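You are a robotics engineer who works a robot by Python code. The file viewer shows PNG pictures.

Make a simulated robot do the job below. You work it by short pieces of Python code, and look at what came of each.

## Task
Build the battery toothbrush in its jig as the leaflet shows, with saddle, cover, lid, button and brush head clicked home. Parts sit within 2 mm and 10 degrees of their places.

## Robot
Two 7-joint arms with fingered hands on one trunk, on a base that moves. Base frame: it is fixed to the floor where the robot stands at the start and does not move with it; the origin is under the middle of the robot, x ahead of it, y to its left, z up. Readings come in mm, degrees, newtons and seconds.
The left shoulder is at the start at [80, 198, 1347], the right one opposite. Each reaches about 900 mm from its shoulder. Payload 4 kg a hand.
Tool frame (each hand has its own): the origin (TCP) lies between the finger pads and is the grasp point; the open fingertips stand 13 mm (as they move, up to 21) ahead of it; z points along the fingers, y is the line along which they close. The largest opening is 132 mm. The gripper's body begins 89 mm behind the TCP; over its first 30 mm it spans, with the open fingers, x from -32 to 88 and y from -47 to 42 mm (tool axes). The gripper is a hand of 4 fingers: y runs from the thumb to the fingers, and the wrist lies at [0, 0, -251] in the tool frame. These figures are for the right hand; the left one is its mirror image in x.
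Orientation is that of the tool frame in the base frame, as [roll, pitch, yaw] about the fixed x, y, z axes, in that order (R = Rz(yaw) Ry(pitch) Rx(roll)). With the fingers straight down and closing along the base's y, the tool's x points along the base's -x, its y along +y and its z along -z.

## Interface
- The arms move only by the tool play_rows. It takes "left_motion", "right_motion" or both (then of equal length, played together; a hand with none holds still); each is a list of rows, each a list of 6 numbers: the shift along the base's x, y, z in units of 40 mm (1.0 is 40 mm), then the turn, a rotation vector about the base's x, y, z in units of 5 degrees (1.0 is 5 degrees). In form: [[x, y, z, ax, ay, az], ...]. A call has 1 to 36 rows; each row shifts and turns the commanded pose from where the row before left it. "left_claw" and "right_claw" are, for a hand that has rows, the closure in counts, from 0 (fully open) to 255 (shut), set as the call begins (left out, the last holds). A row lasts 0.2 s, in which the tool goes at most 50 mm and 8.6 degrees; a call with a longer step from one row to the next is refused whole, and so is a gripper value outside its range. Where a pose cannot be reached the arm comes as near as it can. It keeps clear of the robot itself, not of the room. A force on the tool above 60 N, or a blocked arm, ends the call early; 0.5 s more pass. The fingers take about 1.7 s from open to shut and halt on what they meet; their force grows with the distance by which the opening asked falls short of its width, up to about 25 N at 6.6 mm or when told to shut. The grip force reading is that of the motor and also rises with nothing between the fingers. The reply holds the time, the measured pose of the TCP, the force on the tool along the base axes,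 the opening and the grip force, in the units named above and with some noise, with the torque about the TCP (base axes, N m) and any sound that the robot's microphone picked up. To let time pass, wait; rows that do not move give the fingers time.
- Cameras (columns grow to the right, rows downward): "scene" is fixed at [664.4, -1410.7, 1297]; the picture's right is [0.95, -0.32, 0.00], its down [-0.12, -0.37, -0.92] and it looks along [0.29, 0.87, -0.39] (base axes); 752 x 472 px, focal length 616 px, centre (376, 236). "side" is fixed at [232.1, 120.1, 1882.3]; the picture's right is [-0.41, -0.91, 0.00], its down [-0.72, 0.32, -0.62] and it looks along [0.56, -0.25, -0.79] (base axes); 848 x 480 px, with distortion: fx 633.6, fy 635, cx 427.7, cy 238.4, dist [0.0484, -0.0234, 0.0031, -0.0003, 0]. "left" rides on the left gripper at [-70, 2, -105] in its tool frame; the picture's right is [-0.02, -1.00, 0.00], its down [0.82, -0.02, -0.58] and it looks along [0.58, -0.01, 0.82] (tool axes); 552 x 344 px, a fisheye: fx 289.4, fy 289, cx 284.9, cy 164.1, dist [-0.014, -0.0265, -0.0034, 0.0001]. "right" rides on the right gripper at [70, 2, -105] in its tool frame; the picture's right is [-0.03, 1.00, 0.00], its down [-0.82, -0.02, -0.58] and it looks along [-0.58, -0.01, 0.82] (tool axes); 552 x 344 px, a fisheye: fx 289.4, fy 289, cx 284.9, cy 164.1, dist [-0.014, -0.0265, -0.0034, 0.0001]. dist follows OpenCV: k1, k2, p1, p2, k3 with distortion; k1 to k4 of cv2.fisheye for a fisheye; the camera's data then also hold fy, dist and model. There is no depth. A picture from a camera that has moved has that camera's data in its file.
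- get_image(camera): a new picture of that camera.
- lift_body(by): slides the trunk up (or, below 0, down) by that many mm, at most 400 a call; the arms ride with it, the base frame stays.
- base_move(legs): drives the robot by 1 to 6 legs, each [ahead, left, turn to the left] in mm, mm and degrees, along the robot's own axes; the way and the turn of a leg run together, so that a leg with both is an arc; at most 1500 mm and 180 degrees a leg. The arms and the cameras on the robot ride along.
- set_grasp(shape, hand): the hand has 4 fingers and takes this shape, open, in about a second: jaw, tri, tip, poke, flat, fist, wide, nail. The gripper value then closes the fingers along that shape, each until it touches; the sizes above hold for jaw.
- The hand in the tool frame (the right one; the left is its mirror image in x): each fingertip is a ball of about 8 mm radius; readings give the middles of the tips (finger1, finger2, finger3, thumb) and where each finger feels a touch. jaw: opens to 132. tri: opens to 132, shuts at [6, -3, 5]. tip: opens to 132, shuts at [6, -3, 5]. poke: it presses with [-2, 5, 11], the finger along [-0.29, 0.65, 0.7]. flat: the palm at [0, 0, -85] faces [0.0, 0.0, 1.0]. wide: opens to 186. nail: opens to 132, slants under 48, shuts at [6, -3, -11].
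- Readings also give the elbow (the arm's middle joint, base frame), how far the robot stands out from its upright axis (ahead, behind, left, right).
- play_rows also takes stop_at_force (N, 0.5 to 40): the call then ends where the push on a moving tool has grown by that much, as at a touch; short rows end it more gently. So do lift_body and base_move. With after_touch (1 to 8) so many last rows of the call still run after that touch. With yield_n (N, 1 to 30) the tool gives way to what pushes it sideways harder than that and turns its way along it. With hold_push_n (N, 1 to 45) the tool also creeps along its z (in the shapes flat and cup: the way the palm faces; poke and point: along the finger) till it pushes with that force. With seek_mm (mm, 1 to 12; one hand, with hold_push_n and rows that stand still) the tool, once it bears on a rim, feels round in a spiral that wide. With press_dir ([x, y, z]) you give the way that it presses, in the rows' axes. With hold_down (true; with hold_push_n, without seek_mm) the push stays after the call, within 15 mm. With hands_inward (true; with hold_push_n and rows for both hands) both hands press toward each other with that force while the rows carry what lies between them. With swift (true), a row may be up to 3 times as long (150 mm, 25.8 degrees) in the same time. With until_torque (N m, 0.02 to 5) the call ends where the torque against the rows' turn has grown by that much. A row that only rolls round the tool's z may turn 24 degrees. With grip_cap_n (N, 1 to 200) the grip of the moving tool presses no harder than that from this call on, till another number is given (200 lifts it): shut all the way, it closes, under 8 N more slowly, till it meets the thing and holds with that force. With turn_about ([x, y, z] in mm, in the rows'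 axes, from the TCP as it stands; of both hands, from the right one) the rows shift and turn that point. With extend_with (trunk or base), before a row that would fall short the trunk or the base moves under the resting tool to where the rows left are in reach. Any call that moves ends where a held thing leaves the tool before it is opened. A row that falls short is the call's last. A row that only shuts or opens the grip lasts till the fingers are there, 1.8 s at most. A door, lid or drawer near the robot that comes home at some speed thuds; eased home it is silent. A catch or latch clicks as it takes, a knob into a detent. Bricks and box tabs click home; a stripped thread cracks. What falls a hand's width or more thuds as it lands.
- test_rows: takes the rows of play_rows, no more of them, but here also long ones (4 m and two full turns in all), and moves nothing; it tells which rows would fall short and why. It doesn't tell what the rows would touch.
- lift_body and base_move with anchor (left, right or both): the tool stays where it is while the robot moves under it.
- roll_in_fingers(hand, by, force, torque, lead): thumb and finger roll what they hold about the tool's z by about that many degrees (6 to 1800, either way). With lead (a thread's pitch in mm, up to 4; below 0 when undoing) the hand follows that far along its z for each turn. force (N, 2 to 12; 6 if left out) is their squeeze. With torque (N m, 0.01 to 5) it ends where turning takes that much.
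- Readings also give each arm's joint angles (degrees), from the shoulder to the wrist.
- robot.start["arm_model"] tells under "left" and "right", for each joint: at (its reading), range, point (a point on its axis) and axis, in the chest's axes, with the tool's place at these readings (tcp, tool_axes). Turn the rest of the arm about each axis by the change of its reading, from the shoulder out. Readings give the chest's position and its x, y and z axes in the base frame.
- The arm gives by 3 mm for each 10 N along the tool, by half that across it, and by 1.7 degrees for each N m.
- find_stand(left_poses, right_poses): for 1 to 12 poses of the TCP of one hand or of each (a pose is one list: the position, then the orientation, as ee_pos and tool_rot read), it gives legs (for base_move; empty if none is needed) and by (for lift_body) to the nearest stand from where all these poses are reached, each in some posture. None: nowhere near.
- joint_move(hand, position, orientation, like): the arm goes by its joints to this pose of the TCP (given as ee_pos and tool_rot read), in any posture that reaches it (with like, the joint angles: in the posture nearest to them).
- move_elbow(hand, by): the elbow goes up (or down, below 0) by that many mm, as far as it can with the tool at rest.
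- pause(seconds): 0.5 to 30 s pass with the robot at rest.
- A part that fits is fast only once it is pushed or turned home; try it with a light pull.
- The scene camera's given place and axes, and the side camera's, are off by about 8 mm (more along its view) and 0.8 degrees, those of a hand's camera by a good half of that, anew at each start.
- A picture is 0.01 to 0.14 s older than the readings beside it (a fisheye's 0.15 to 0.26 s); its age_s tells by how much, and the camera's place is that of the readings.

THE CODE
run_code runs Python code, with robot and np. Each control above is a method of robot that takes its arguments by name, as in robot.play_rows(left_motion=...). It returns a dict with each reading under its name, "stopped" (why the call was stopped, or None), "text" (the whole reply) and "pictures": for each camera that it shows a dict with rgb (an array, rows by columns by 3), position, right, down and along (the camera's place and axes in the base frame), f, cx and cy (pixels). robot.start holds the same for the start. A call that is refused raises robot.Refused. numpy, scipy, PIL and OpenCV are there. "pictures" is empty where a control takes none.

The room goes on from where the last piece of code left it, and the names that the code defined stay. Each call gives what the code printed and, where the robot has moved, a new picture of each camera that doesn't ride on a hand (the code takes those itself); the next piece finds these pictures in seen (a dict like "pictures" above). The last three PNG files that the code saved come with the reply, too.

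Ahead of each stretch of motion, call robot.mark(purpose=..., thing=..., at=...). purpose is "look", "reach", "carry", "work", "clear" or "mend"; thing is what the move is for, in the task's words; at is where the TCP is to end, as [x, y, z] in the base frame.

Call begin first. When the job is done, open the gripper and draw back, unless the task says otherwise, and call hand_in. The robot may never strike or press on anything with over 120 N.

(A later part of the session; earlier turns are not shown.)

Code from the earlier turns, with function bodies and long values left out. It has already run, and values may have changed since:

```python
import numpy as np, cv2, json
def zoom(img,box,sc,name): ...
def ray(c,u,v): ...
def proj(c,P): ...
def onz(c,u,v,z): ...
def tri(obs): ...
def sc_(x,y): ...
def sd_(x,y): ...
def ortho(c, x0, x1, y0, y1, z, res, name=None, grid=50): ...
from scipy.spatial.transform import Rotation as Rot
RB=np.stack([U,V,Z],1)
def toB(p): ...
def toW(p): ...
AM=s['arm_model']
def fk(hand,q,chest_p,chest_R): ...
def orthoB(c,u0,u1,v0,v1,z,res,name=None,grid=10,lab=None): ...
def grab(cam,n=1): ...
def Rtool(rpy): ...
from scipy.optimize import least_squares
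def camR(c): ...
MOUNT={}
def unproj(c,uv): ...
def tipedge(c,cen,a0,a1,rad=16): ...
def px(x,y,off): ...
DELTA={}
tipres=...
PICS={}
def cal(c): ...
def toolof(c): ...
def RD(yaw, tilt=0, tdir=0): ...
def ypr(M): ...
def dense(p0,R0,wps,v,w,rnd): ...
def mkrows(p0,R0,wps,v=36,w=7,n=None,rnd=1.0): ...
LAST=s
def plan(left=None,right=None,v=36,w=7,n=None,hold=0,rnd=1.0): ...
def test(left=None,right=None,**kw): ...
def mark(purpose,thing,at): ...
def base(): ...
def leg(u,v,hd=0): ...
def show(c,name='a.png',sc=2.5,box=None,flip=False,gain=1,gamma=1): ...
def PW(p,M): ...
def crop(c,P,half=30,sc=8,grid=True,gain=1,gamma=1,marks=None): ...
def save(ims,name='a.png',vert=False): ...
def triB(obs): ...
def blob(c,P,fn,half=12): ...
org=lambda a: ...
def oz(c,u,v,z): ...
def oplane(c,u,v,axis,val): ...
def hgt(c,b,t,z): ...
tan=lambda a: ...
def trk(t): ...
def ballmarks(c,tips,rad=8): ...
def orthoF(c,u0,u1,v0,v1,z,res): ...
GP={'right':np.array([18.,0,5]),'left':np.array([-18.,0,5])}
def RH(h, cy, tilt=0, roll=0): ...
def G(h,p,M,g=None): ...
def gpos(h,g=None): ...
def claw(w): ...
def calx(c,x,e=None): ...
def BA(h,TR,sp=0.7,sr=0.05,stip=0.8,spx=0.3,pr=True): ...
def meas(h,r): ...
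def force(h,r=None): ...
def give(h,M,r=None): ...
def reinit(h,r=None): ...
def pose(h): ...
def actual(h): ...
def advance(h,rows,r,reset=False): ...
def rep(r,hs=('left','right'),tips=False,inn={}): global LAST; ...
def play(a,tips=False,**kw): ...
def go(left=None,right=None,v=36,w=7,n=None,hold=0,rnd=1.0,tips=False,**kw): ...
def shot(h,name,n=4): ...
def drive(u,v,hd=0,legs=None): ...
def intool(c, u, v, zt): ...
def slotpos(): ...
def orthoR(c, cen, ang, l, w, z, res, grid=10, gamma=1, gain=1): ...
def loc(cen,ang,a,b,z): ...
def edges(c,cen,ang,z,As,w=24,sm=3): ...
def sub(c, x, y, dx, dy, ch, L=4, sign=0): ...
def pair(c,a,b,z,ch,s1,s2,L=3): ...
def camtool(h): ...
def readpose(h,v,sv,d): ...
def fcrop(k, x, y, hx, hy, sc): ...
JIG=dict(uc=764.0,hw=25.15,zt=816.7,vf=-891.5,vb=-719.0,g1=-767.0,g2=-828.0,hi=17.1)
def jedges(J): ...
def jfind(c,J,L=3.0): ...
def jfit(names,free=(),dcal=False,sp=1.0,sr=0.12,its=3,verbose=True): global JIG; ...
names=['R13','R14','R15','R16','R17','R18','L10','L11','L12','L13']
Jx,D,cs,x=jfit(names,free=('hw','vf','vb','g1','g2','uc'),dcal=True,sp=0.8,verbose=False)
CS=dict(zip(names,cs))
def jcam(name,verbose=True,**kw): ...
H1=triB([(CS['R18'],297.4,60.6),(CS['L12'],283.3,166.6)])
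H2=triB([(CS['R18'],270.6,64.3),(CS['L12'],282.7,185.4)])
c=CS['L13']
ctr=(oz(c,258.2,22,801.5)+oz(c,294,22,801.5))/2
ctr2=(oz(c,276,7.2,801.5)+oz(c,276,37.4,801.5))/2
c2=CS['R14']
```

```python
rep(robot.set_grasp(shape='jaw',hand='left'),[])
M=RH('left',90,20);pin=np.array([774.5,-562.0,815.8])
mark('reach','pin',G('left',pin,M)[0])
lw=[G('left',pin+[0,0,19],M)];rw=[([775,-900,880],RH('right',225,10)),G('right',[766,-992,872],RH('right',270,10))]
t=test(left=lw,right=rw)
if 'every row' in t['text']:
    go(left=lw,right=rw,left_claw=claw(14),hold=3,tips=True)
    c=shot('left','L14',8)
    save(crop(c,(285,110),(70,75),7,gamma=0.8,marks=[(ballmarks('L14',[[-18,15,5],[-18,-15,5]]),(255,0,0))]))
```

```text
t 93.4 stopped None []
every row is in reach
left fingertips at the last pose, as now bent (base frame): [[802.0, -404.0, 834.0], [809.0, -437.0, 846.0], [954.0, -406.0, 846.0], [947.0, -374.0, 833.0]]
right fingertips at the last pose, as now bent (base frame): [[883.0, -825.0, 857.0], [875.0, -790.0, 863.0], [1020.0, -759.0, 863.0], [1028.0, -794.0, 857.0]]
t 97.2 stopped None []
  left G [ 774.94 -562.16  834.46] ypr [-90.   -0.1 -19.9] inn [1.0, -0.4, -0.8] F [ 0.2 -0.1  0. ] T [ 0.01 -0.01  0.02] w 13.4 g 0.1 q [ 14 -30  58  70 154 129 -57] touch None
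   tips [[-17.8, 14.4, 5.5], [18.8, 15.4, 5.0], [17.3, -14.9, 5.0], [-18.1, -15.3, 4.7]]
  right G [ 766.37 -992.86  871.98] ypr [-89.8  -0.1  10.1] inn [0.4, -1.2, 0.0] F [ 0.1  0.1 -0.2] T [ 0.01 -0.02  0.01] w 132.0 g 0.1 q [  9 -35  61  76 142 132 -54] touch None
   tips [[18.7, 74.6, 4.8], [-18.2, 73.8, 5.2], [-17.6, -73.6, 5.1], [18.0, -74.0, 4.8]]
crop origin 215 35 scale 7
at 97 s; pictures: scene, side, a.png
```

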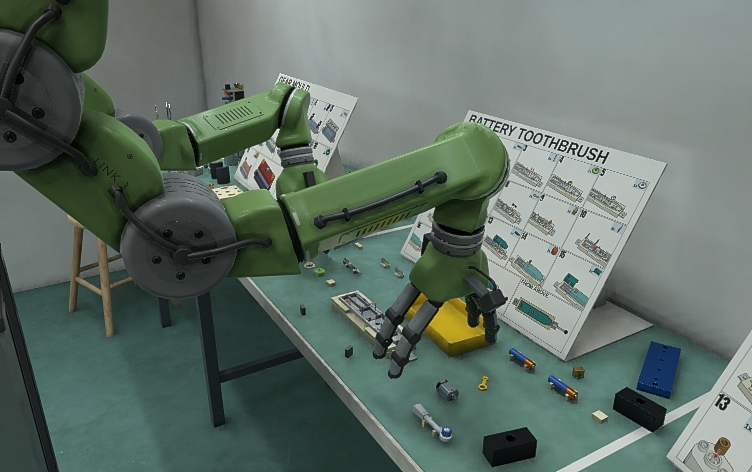

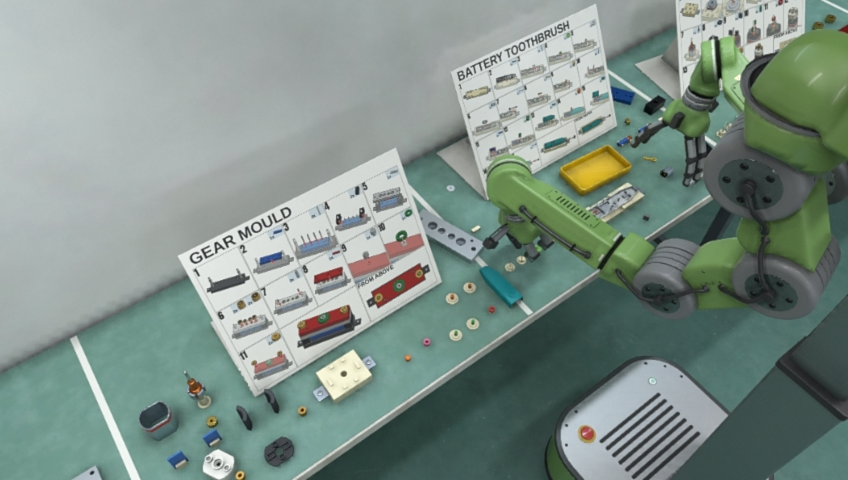

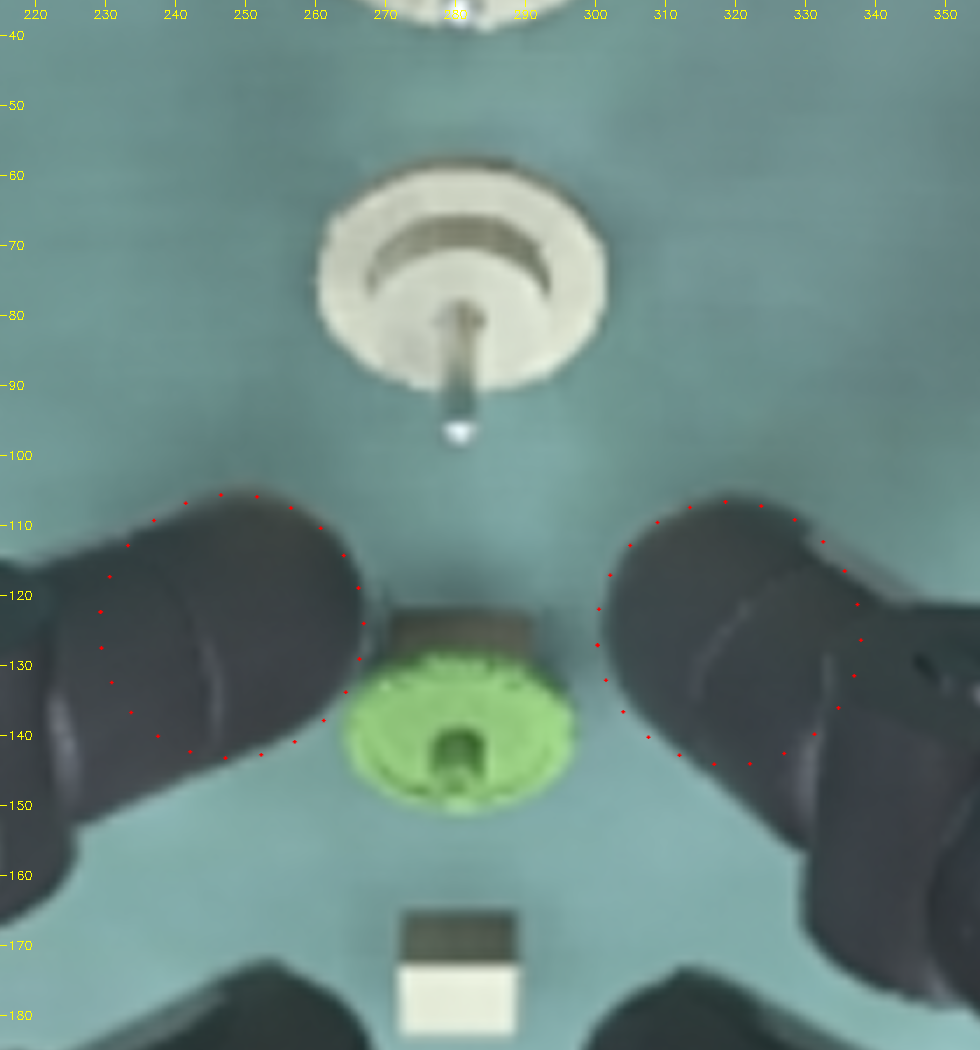

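```python
def disc(c,P,r,ch,angs=None,L=3,sign=-1,its=2):
    # fit a horizontal circle (centre xy, radius) at height P[2] to its image edge
    P=np.array(P,float);angs=np.radians(np.arange(0,360,10) if angs is None else angs)
    for it in range(its):
        X=P+r*np.stack([np.cos(angs),np.sin(angs),0*angs],1);q=proj(c,toW(X));X2=P+r*np.stack([np.cos(angs+.01),np.sin(angs+.01),0*angs],1)
        tq=proj(c,toW(X2))-q;tq/=np.linalg.norm(tq,axis=1)[:,None];nq=np.stack([tq[:,1],-tq[:,0]],1);nq*=np.sign(((q-proj(c,toW(P)))*nq).sum(1))[:,None]
        E=np.array([oz(c,*sub(c,*a,*n,ch,L if it==0 else 1.5,sign),P[2]) for a,n in zip(q,nq)])
        o=least_squares(lambda x:(np.hypot(E[:,0]-x[0],E[:,1]-x[1])-x[2])/0.15,[P[0],P[1],r],loss='cauchy');P[:2]=o.x[:2];r=o.x[2]
    return P,round(r,2),round(float(np.median(np.abs(o.fun))*0.15),3)
c=cal(PICS['L14']);print(toB(c['position']))
for z in(800.5,801.5):
    print(z,disc(c,[774.5,-562,z],10.1,c['rgbf'][...,0]),disc(CS['L13'],[774.5,-562,z],10.1,CS['L13']['rgbf'][...,0]))
d,_,_=disc(c,[774.5,-562,801],10.1,c['rgbf'][...,0])
print('hole',oplane(c,280.7,80.6,1,d[1]),'top',oplane(c,280.5,96.7,1,d[1]))
print('tri top',triB([(c,280.5,96.7),(CS['L13'],274.7,35.6)]),'gear',triB([(c,280.2,147.3),(CS['L13'],275.2,90.6)]))
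```

```text
[ 774.83 -472.19  916.7 ]
800.5 (array([ 773.2 , -562.54,  800.5 ]), np.float64(10.37), 0.07) (array([ 774.37, -562.56,  800.5 ]), np.float64(10.28), 0.083)
801.5 (array([ 773.22, -561.76,  801.5 ]), np.float64(10.28), 0.076) (array([ 774.4 , -562.05,  801.5 ]), np.float64(10.21), 0.083)
hole [ 773.21 -562.15  804.87] top [ 773.34 -562.15  816.85]
tri top (array([ 773.8, -562.4,  816.5]), [0.47, 0.47]) gear (array([ 773.63, -605.66,  812.6 ]), [0.42, 0.42])
at 97 s; pictures: none, as the robot has not moved
```

```python
M=RH('left',90,20);pin=np.array([773.1,-562.2,816.0])
go(left=[G('left',pin+[0,0,6],M),G('left',pin,M)],v=7,hold=2)
c=shot('left','L15',6);d=disc(c,[773.2,-562.2,801],10.3,c['rgbf'][...,0],np.arange(20,161,8));print(d)
save(crop(c,(284,110),(40,35),10,gamma=0.8))
```

```text
t 98.7 stopped None []
  left G [ 772.99 -562.25  815.74] ypr [-90.1   0.  -20. ] inn [-0.4, -0.1, -0.8] F [-0.   0.1 -0.2] T [-0.01 -0.01  0.  ] w 13.4 g 0.0 q [ 15 -29  55  69 156 125 -56] touch None
(array([ 773.3 , -562.02,  801.  ]), np.float64(10.5), 0.075)
crop origin 244 75 scale 10
at 99 s; pictures: scene, side, a.png
```

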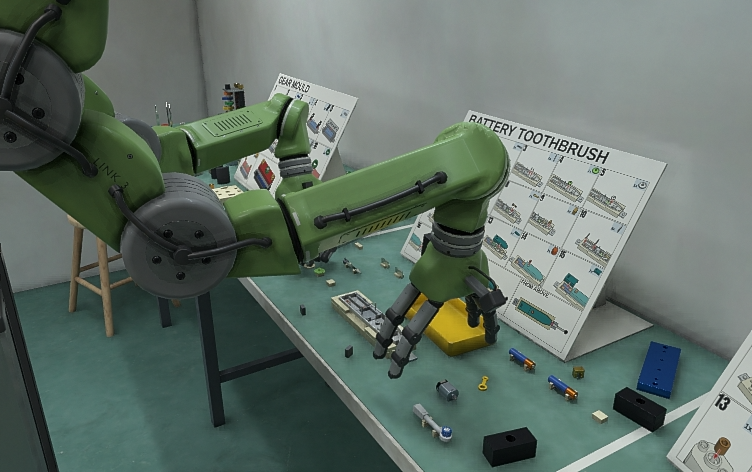

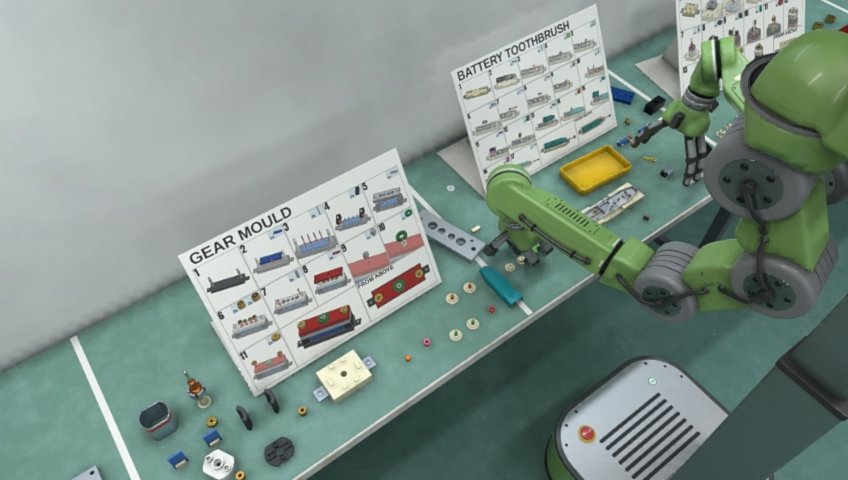

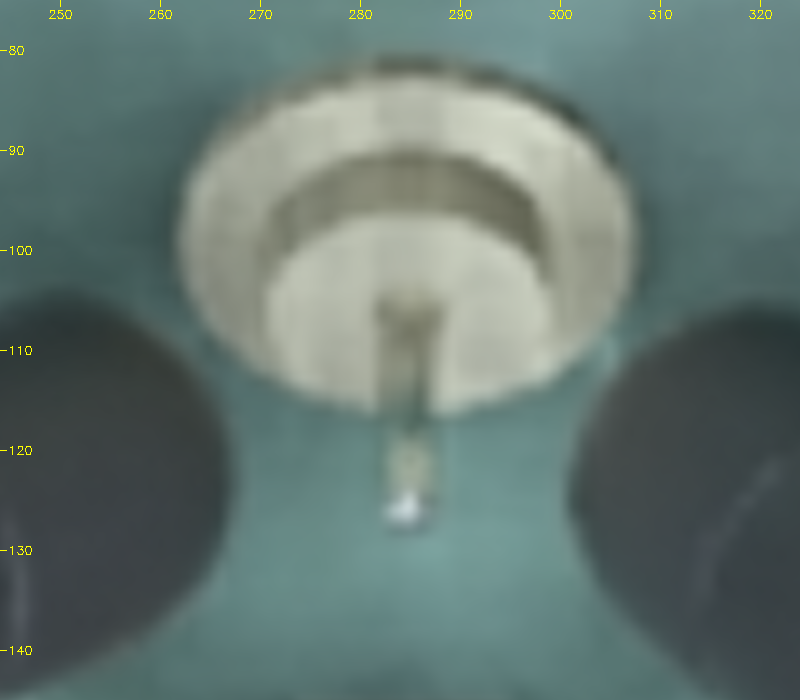

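```python
go(left=[(None,None)],left_claw=255,grip_cap_n=7,hold=3,tips=True)
c1=shot('left','L16',6)
mark('carry','pin',G('left',[764.7,-825,836],M)[0])
p,M=pose('left')
go(left=[(p+[0,0,14],M)],v=4,hold=2,tips=True)
c=shot('left','L17',8)
save([crop(c1,(284,105),(35,35),10,gamma=0.8),crop(c,(284,105),(35,35),10,gamma=0.8)])
```

```text
t 100.3 stopped None []
  left G [ 772.99 -562.25  815.74] ypr [-90.1   0.  -20. ] inn [-0.5, -0.5, 0.3] F [-0.2 -0.6  0.1] T [-0.03  0.04  0.06] w 0.0 g 3.2 q [ 15 -29  55  69 156 125 -56] touch [[-21.8, 2.8, 8.2], None, None, [-21.2, 0.7, 4.9]]
   tips [[-18.0, 7.0, 5.6], [17.6, 5.5, 6.3], [18.4, -7.3, 6.2], [-17.4, -5.0, 6.4]]
t 102.4 stopped None []
  left G [ 773.21 -562.42  829.31] ypr [-90.1   0.1 -20. ] inn [0.8, -0.6, -1.6] F [0.2 0.3 0.1] T [ 0.03 -0.01  0.  ] w 0.0 g 6.1 q [ 15 -30  57  70 155 127 -57] touch None
   tips [[-18.7, 4.8, 4.8], [18.2, 6.1, 5.6], [17.8, -5.8, 5.6], [-18.1, -3.1, 5.0]]
crop origin 249 70 scale 10
crop origin 249 70 scale 10
at 103 s; pictures: scene, side, a.png
```

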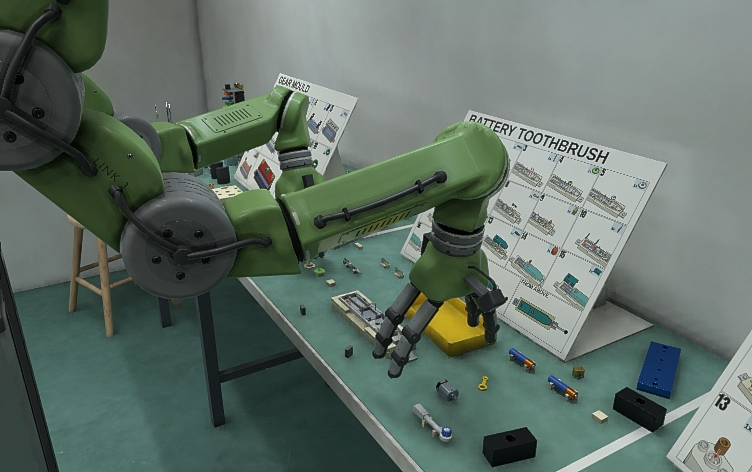

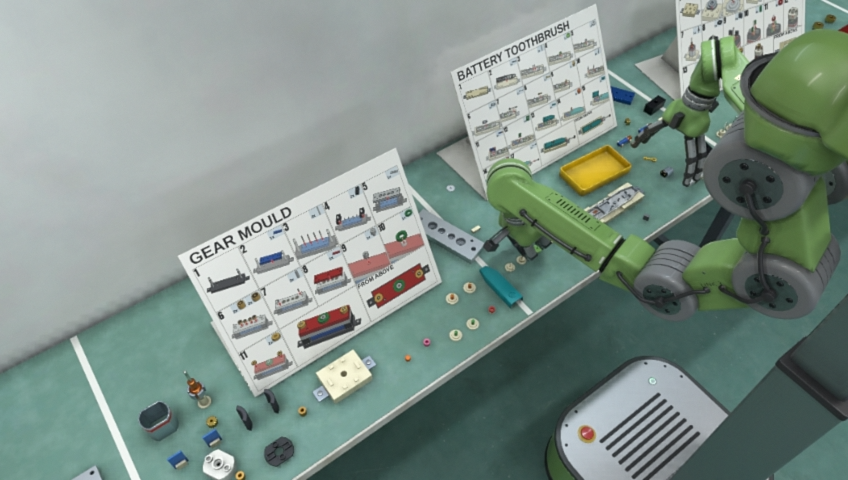

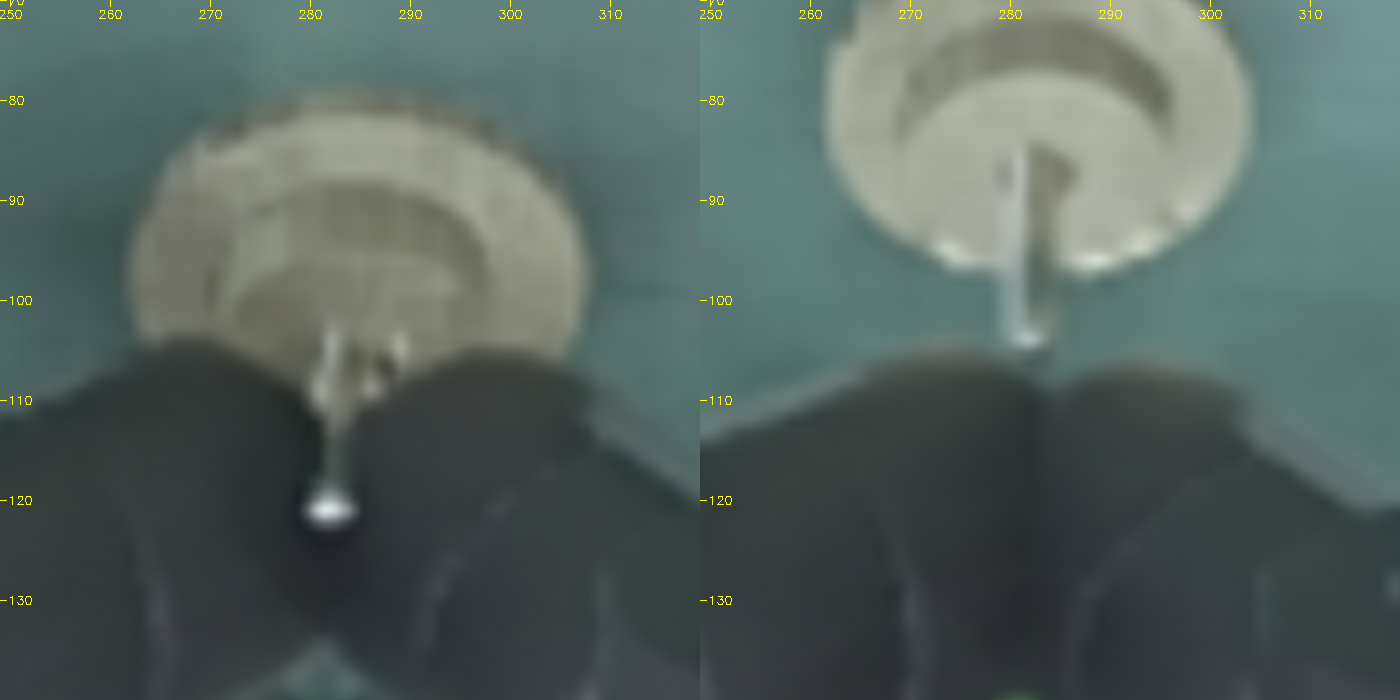

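```python
c=cal(PICS['L17']);d=disc(c,[773.2,-562.2,801],10.3,c['rgbf'][...,0])[0];print(d,'top',oz(c,281.6,103.8,816.7))
mark('mend','pin',[773,-562,830])
rep(robot.set_grasp(shape='nail',hand='left'),[])
GP['left']=np.array([-16.,0,-3]);M=RH('left',90,45)
lw=[G('left',[773.0,-561.5,830],M)]
t=test(left=lw)
if 'every row' in t['text']:
    go(left=lw,left_claw=claw(12),n=8,hold=4,tips=True)
    c=shot('left','L18',8)
    save(crop(c,(284,120),(60,50),8,gamma=0.7,marks=[(ballmarks('L18',[[-18,14,-11],[-18,-14,-11]]),(255,0,0))]))
```

```text
[ 772.56 -562.34  801.  ] top [ 772.23 -562.25  816.7 ]
t 104.1 stopped None []
every row is in reach
left fingertips at the last pose, as now bent (base frame): [[803.0, -408.0, 823.0], [808.0, -433.0, 848.0], [950.0, -403.0, 848.0], [943.0, -378.0, 823.0]]
t 107.0 stopped None []
  left G [ 772.83 -561.57  830.09] ypr [-90.   -0.1 -45.1] inn [-0.6, -0.2, 0.4] F [ 0.  -0.4 -0.2] T [ 0.   -0.03  0.01] w 11.8 g 0.1 q [ 29 -17  45  62 165 143 -78] touch None
   tips [[-18.0, 13.0, -11.8], [17.9, 11.4, -11.6], [17.7, -12.4, -11.2], [-17.4, -15.5, -10.9]]
crop origin 224 70 scale 8
at 107 s; pictures: scene, side, a.png
```

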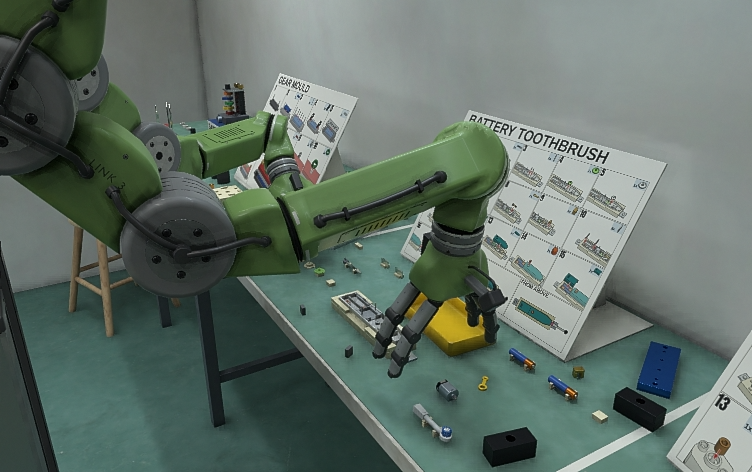

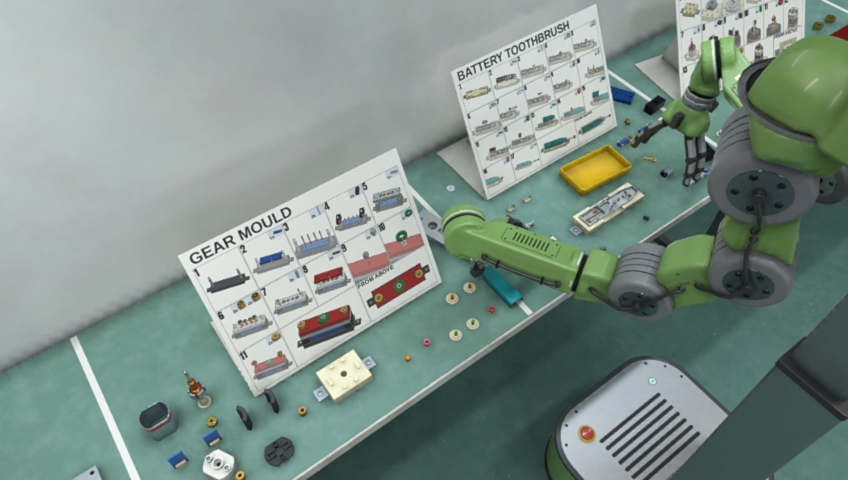

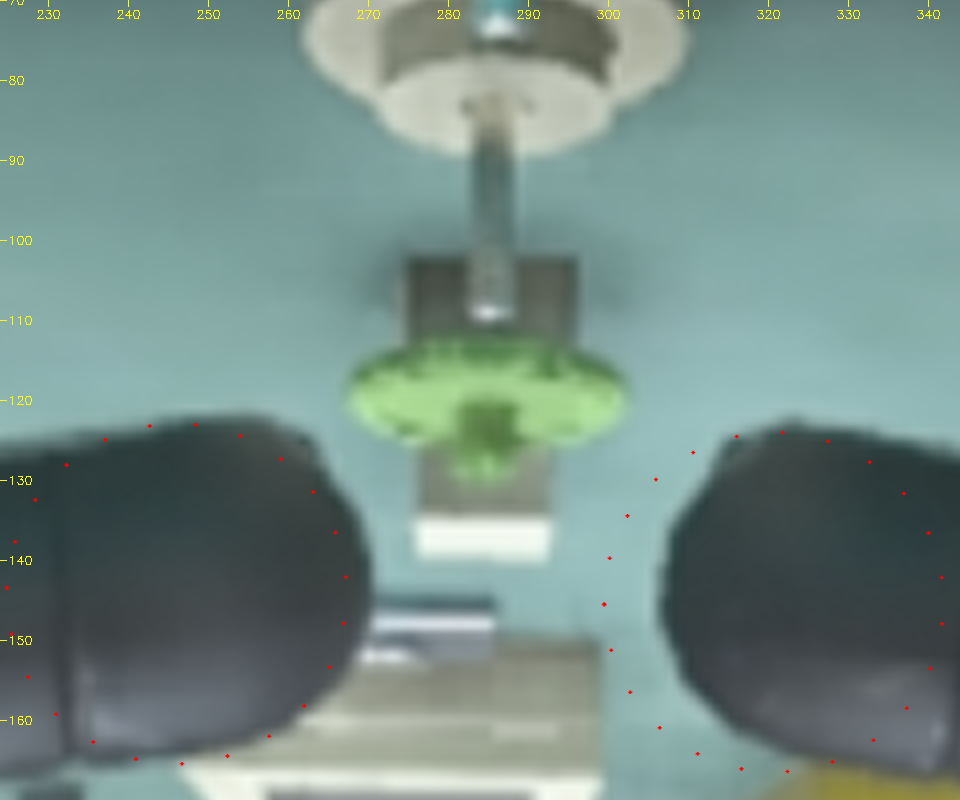

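```python
c=cal(PICS['L18']);print('hole',oz(c,286,83.2,805),'top',oz(c,285.1,109,816.7),'top@v',oplane(c,285.1,109,1,-562.2),oplane(c,286,83.2,1,-562.2))
u=oplane(c,285.4,100,1,-562.2)[0]
go(left=[G('left',[u,-562.2,819],M),G('left',[u,-562.2,813.6],M)],v=6,hold=3,tips=True)
c=shot('left','L19',8)
save(crop(c,(284,125),(40,35),11,gamma=0.7,marks=[(ballmarks('L19',[[-18,14,-11],[-18,-14,-11]]),(255,0,0)),([pose('left')[0]+pose('left')[1]@np.array([x,y,-3]) for x in(-23,-18,-13) for y in(-9.3,9.3)],(0,0,255))]))
```

```text
hole [ 773.58 -562.98  805.  ] top [ 773.35 -563.81  816.7 ] top@v [ 773.34 -562.2   817.3 ] [ 773.57 -562.2   805.37]
t 108.7 stopped None []
  left G [ 773.41 -562.26  813.54] ypr [-90.   -0.1 -45. ] inn [-0.0, -0.2, -0.2] F [ 0.2  0.2 -0.2] T [ 0.01 -0.   -0.02] w 12.0 g 0.0 q [ 29  -9  28  72 164 144 -78] touch None
   tips [[-18.8, 14.7, -10.8], [18.0, 13.6, -10.8], [18.4, -13.9, -10.6], [-18.1, -13.8, -11.8]]
crop origin 244 90 scale 11
at 109 s; pictures: scene, side, a.png
```

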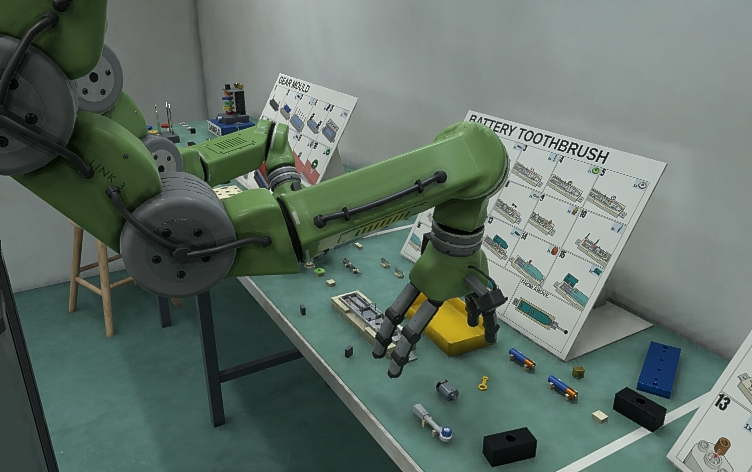

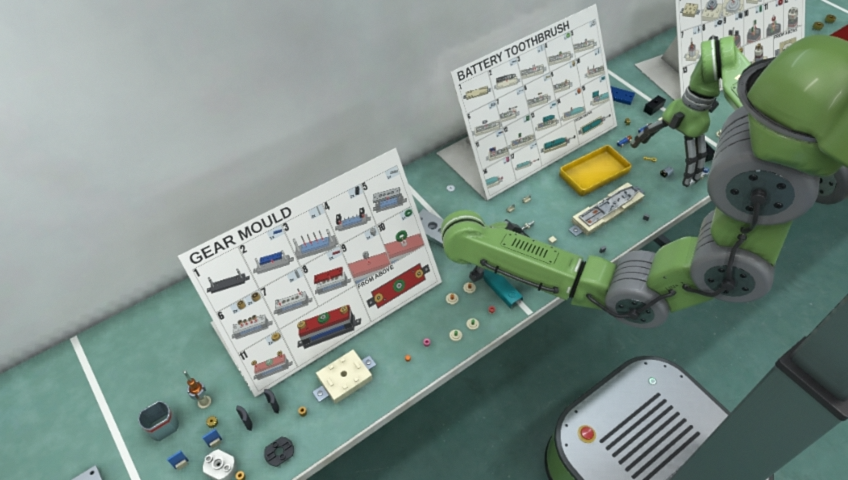

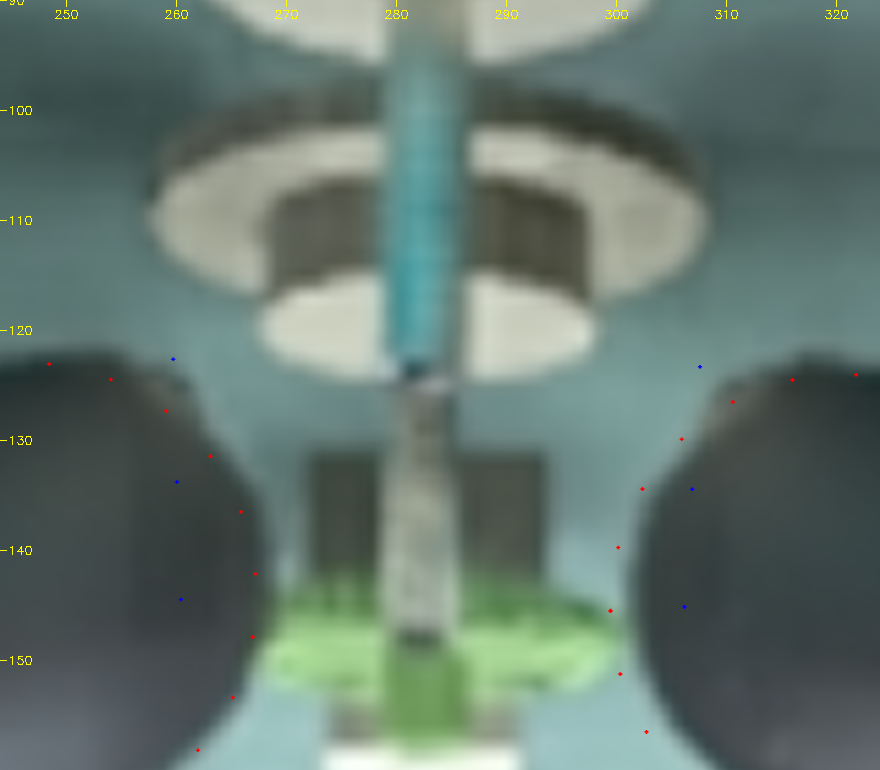

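```python
p,M=pose('left')
go(left=[(p+[-1.0,0,0],M)],n=1)
go(left=[(None,None)],left_claw=255,grip_cap_n=12,hold=3,tips=True)
c1=shot('left','L20',4)
p,M=pose('left')
go(left=[(p+[0,0,2.0],M)],n=2,hold=4,tips=True)
c2=shot('left','L21',4)
save([crop(c,(284,125),(30,35),11,gamma=0.7) for c in(c1,c2)])
```

```text
t 109.2 stopped None []
  left G [ 772.2  -562.1   813.51] ypr [-89.9  -0.1 -45.1] inn [-1.0, 0.8, -0.1] F [0.6 0.2 0. ] T [ 0.02 -0.01  0.01] w 12.0 g 0.1 q [ 29  -9  28  72 164 144 -78] touch None
t 110.6 stopped None []
  left G [ 772.2  -562.1   813.51] ypr [-89.9  -0.1 -45.1] inn [-0.6, 0.6, -0.1] F [-0.   0.1  0.1] T [-0.   -0.02  0.01] w 0.2 g 12.6 q [ 29  -9  28  72 164 144 -78] touch [[-17.8, 0.0, -4.2], None, None, [-17.0, -1.3, -4.2]]
   tips [[-17.6, 6.1, -12.1], [17.7, 6.0, -11.4], [17.9, -6.1, -10.1], [-18.7, -7.0, -10.3]]
t 111.9 stopped None []
  left G [ 772.32 -562.08  815.41] ypr [-89.9  -0.2 -45.1] inn [0.7, 0.1, -0.5] F [-0.1  0.2 -0.1] T [-0.02 -0.02  0.  ] w 0.2 g 12.2 q [ 29  -9  29  72 164 145 -78] touch [[-16.8, 0.1, -4.2], None, None, [-16.6, -2.2, -4.0]]
   tips [[-17.6, 6.1, -12.1], [17.7, 6.0, -11.4], [17.9, -6.1, -10.1], [-18.7, -7.0, -10.3]]
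crop origin 254 90 scale 11
crop origin 254 90 scale 11
at 112 s; pictures: scene, side, a.png
```

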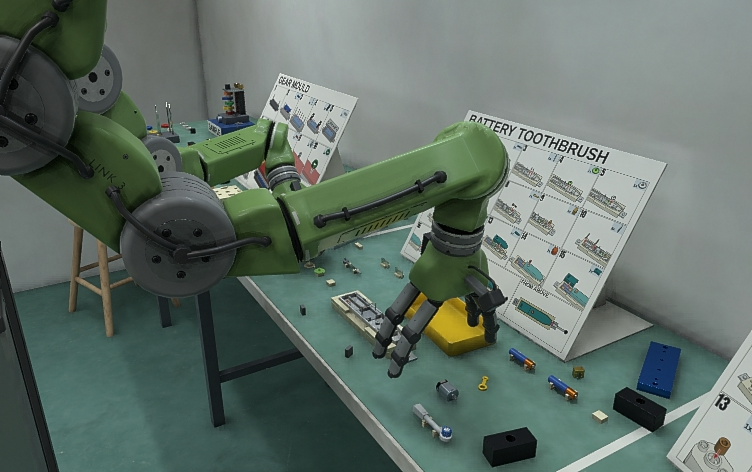

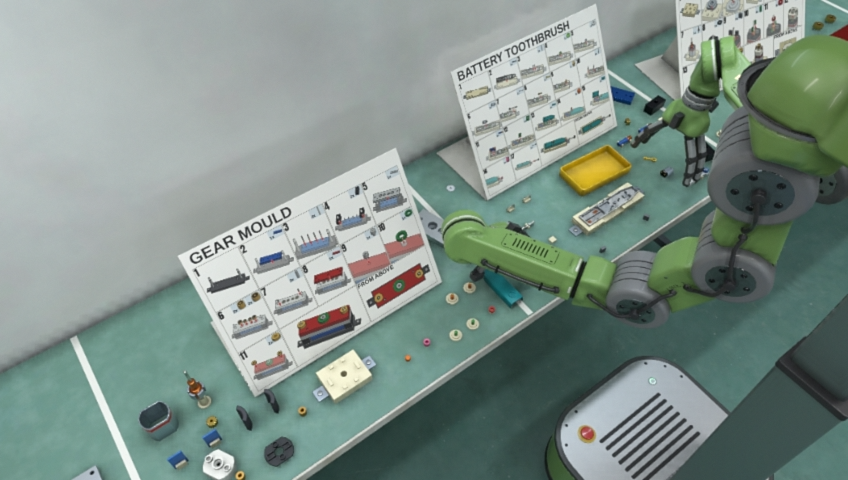

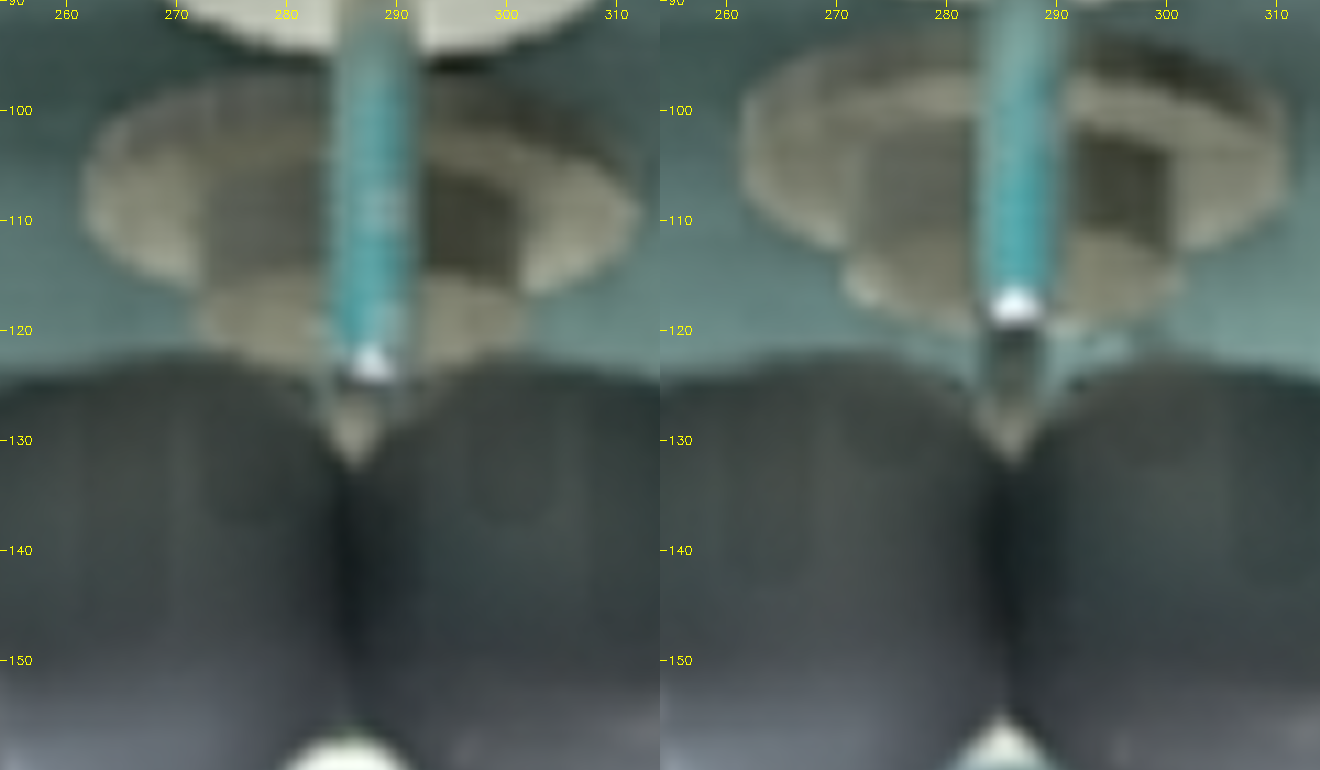

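```python
mark('carry','pin',G('left',[764.9,-837.3,840],M)[0])
p,M=pose('left')
go(left=[(p+[0,0,16],M)],v=5,hold=2,tips=True)
c=shot('left','L22',6)
save(crop(c,(284,105),(35,45),10,gamma=0.8))
```

```text
t 113.6 stopped None []
  left G [ 772.22 -562.15  831.37] ypr [-89.9  -0.2 -45.1] inn [-0.6, -0.4, -0.2] F [-0.3  0.1  0.5] T [-0.01  0.    0.01] w 0.2 g 12.4 q [ 29 -11  31  73 161 149 -80] touch [[-17.7, -0.4, -4.4], None, None, [-16.6, -2.3, -4.2]]
   tips [[-17.6, 6.1, -12.1], [17.7, 6.0, -11.4], [17.9, -6.1, -10.1], [-18.7, -7.0, -10.3]]
crop origin 249 60 scale 10
at 114 s; pictures: scene, side, a.png
```

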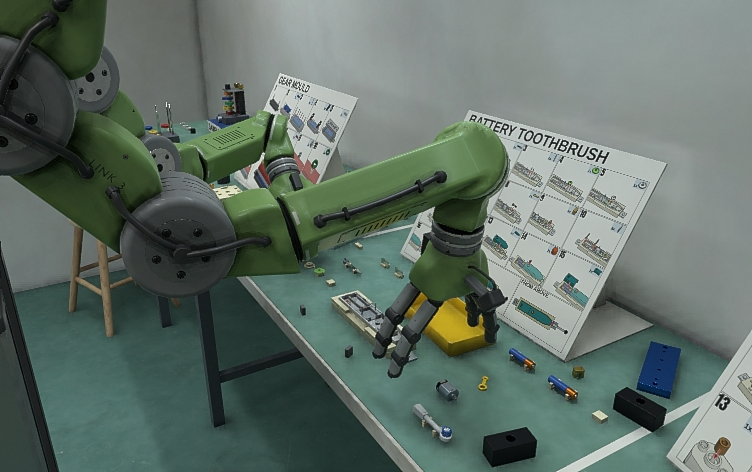

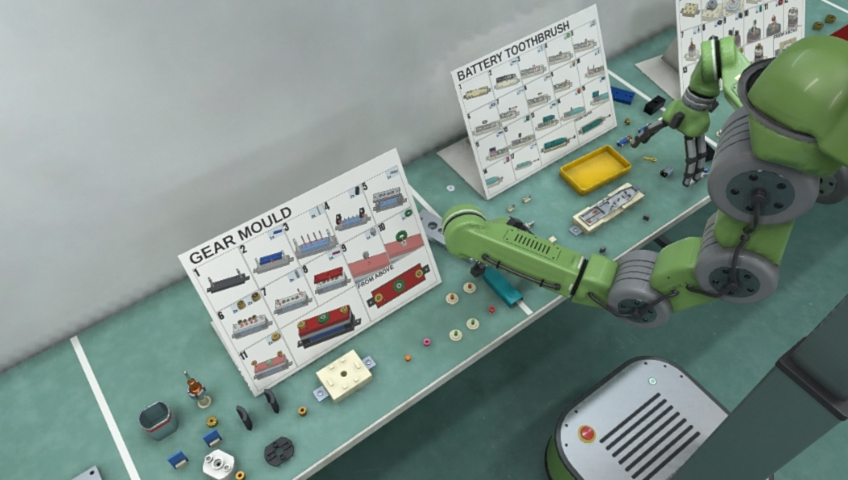

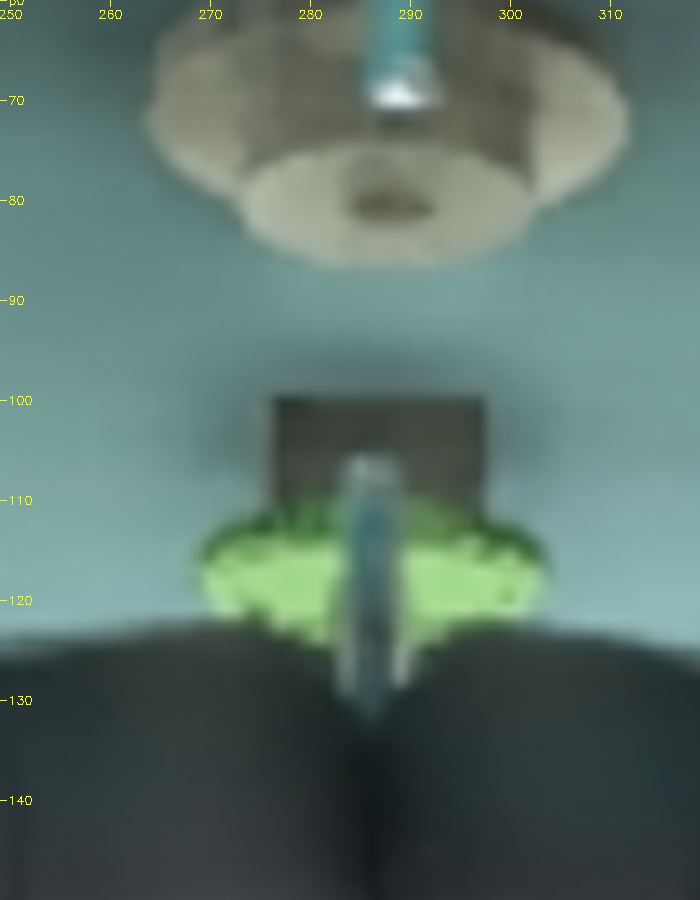

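```python
H1=np.array(H1[0]);H2=np.array(H2[0])
M=RH('left',90,45);MR=RH('right',270,10)
OBS=(np.array([764.7,-965,945])-MR@camtool('right'),MR);print(OBS[0])
lw=[G('left',[771,-590,852],M),G('left',[765,-810,852],M),G('left',[H2[0],H2[1],841],M)]
t=test(left=lw,right=[OBS])
if 'every row' in t['text']:
    go(left=lw,right=[OBS],v=28,hold=3)
    shot('left','L23',8);shot('right','R19',8);cl=jcam('L23');cr=jcam('R19')
    save([crop(cl,H2+[0,0,4],(30,36),11,gamma=0.9),crop(cr,H2+[0,0,6],(30,36),11,gamma=0.9)])
```

```text
[ 769.07 -882.28  862.67]
left hand would fall short: row 3, 4, 5, 6, 7, 8, 9, 10 (row 3: joint 5 at its end (1 is at the shoulder); short by 7.0 mm and 0.0 degrees; another posture of the arm reaches the last pose; with extend_with the robot looks for a place from which the rows are in reach)
left fingertips at the last pose, as now bent (base frame): [[915.0, -654.0, 846.0], [920.0, -679.0, 871.0], [932.0, -677.0, 871.0], [928.0, -651.0, 845.0]]
right fingertips at the last pose, as now bent (base frame): [[867.0, -735.0, 855.0], [859.0, -701.0, 861.0], [1004.0, -670.0, 861.0], [1012.0, -704.0, 855.0]]
at 114 s; pictures: scene, side
```

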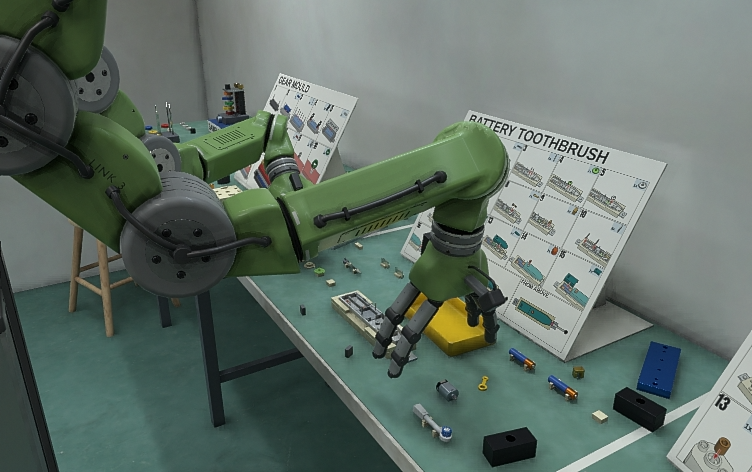

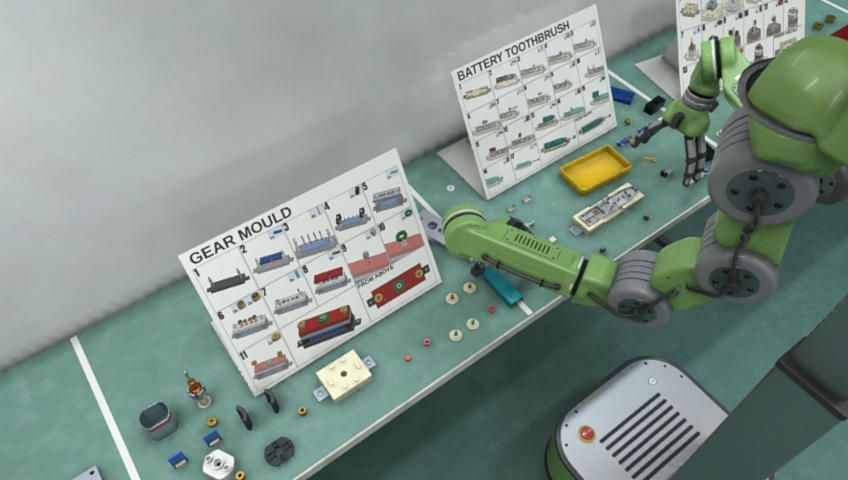

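```python
def ik(h,p,M,q0=None,chest=None,margin=2):
    cp,cR=chest or (np.array(LAST['chest position']),np.array(LAST['chest axes']).T)
    q0=np.array(LAST[h+'_joint angles'] if q0 is None else q0,float);rg=np.array(AM[h]['range']);lo=rg[:,0]+margin;hi=rg[:,1]-margin
    pw=toW(p);Mw=RB@M
    def f(q):
        P,Rt=fk(h,q,cp,cR);return np.r_[P[-1]-pw,np.degrees(Rot.from_matrix(Rt@Mw.T).as_rotvec())*4,(q-q0)*0.003]
    o=least_squares(f,np.clip(q0,lo+.1,hi-.1),bounds=(lo,hi));return o.x,np.linalg.norm(o.fun[:6])
for cy in(90,100,110,120,135,150):
    o=[]
    for P in([771,-590,852],[765,-700,852],[765,-837,826]):
        q,e=ik('left',*G('left',P,RH('left',cy,45)),q0=[0,-25,50,70,150,130,-50]);o.append(f'{np.round(q).astype(int)} {e:.1f}')
    print(cy,*o)
for cy in(90,110):
    q,e=ik('left',*G('left',[765,-837,826],RH('left',cy,45)),q0=[0,-25,50,70,-90,-110,-120]);print('flipped',cy,q.round(),e)
```

```text
90 [ 25 -12  29  82 162 151 -74] 0.0 [  6   6 -12 114 162 149 -54] 34.8 [-26  10 -12 113 162 125 -12] 78.0
100 [ 26   5 -12 112 162 152 -65] 12.8 [  5   4 -12 120 162 145 -41] 52.0 [-32   4 -12 119 162 109  11] 77.4
110 [ 27   3 -12 117 162 150 -55] 32.8 [  1   1 -12 126 162 136 -22] 64.8 [-38  -2 -12 122 162  91  34] 67.2
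120 [ 26   1 -12 122 162 146 -42] 50.7 [ -8  -5 -12 133 162 118   4] 69.3 [-41  -7 -12 122 162  76  53] 49.3
135 [ 18  -4 -12 132 162 129 -11] 68.6 [-21 -17 -12 136 162  83  46] 53.4 [-41 -10 -12 121 162  64  70] 15.3
150 [ -1 -18 -12 138 162  89  38] 61.4 [-23 -22 -12 134 162  66  67] 21.6 [-46 -31  29  96 149  59  95] 0.0
flipped 90 [ -17.  -26.   48.   68.   72.  -93. -140.] 0.000489554154537883
flipped 110 [ -23.  -33.   44.   81.   57.  -73. -126.] 0.0005132001867211418
at 114 s; pictures: none, as the robot has not moved
```

```python
M=RH('left',32,45);MR=RH('right',215,10)
def obspose(h,P,cy,dist,hh,tilt=10):
    M=RH(h,cy,tilt);a=np.radians(cy);return np.array(P,float)+[dist*np.cos(a),dist*np.sin(a),hh]-M@camtool(h),M
OBS=obspose('right',[764.8,-832,820],215,135,125);print(OBS[0])
lw=[G('left',[771,-590,852],RH('left',82,45)),G('left',[765,-810,856],RH('left',34,45)),G('left',[H2[0],H2[1],841],M)]
rw=[([760,-920,885],RH('right',245,10)),OBS]
t=test(left=lw,right=rw,v=28)
if 'every row' in t['text']:
    go(left=lw,right=rw,v=28,hold=3)
    shot('left','L23',8);shot('right','R19',8);cl=jcam('L23');cr=jcam('R19')
    save([crop(cl,H2+[0,0,6],(30,40),11,gamma=0.9),crop(cr,H2+[0,0,8],(30,40),11,gamma=0.9)])
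```

```text
[ 724.48 -865.57  862.67]
every row is in reach
left fingertips at the last pose, as now bent (base frame): [[923.0, -651.0, 846.0], [905.0, -668.0, 871.0], [913.0, -677.0, 871.0], [933.0, -659.0, 845.0]]
right fingertips at the last pose, as now bent (base frame): [[823.0, -658.0, 855.0], [847.0, -632.0, 861.0], [955.0, -733.0, 861.0], [931.0, -759.0, 855.0]]
t 116.9 stopped None []
  left G [ 765.05 -838.16  842.19] ypr [-147.9  -36.7  -22.1] inn [0.2, -1.3, 1.6] F [ 0.2 -0.2 -0.2] T [ 0.02 -0.01 -0.01] w 0.2 g 11.8 q [-21  16  24  48 157 150 -91] touch [[-17.5, 0.4, -2.2], None, None, [-16.5, -1.8, -2.5]]
  right G [ 709.29 -876.69  869.57] ypr [-144.9    8.2    5.3] inn [1.4, 0.2, -1.4] F [ 0. -0.  0.] T [ 0.02 -0.01 -0.01] w 132.0 g 0.2 q [-19 -41  49  99 141 121  33] touch None
L23 n 28 rms 0.23 dp [0.33 0.82 0.02] dr [ 0.04 -0.01 -0.1 ]
R19 n 75 rms 0.19 dp [0.57 0.35 0.51] dr [-0.1   0.08 -0.  ]
crop origin 254 66 scale 11
crop origin 253 142 scale 11
at 117 s; pictures: scene, side, a.png
```

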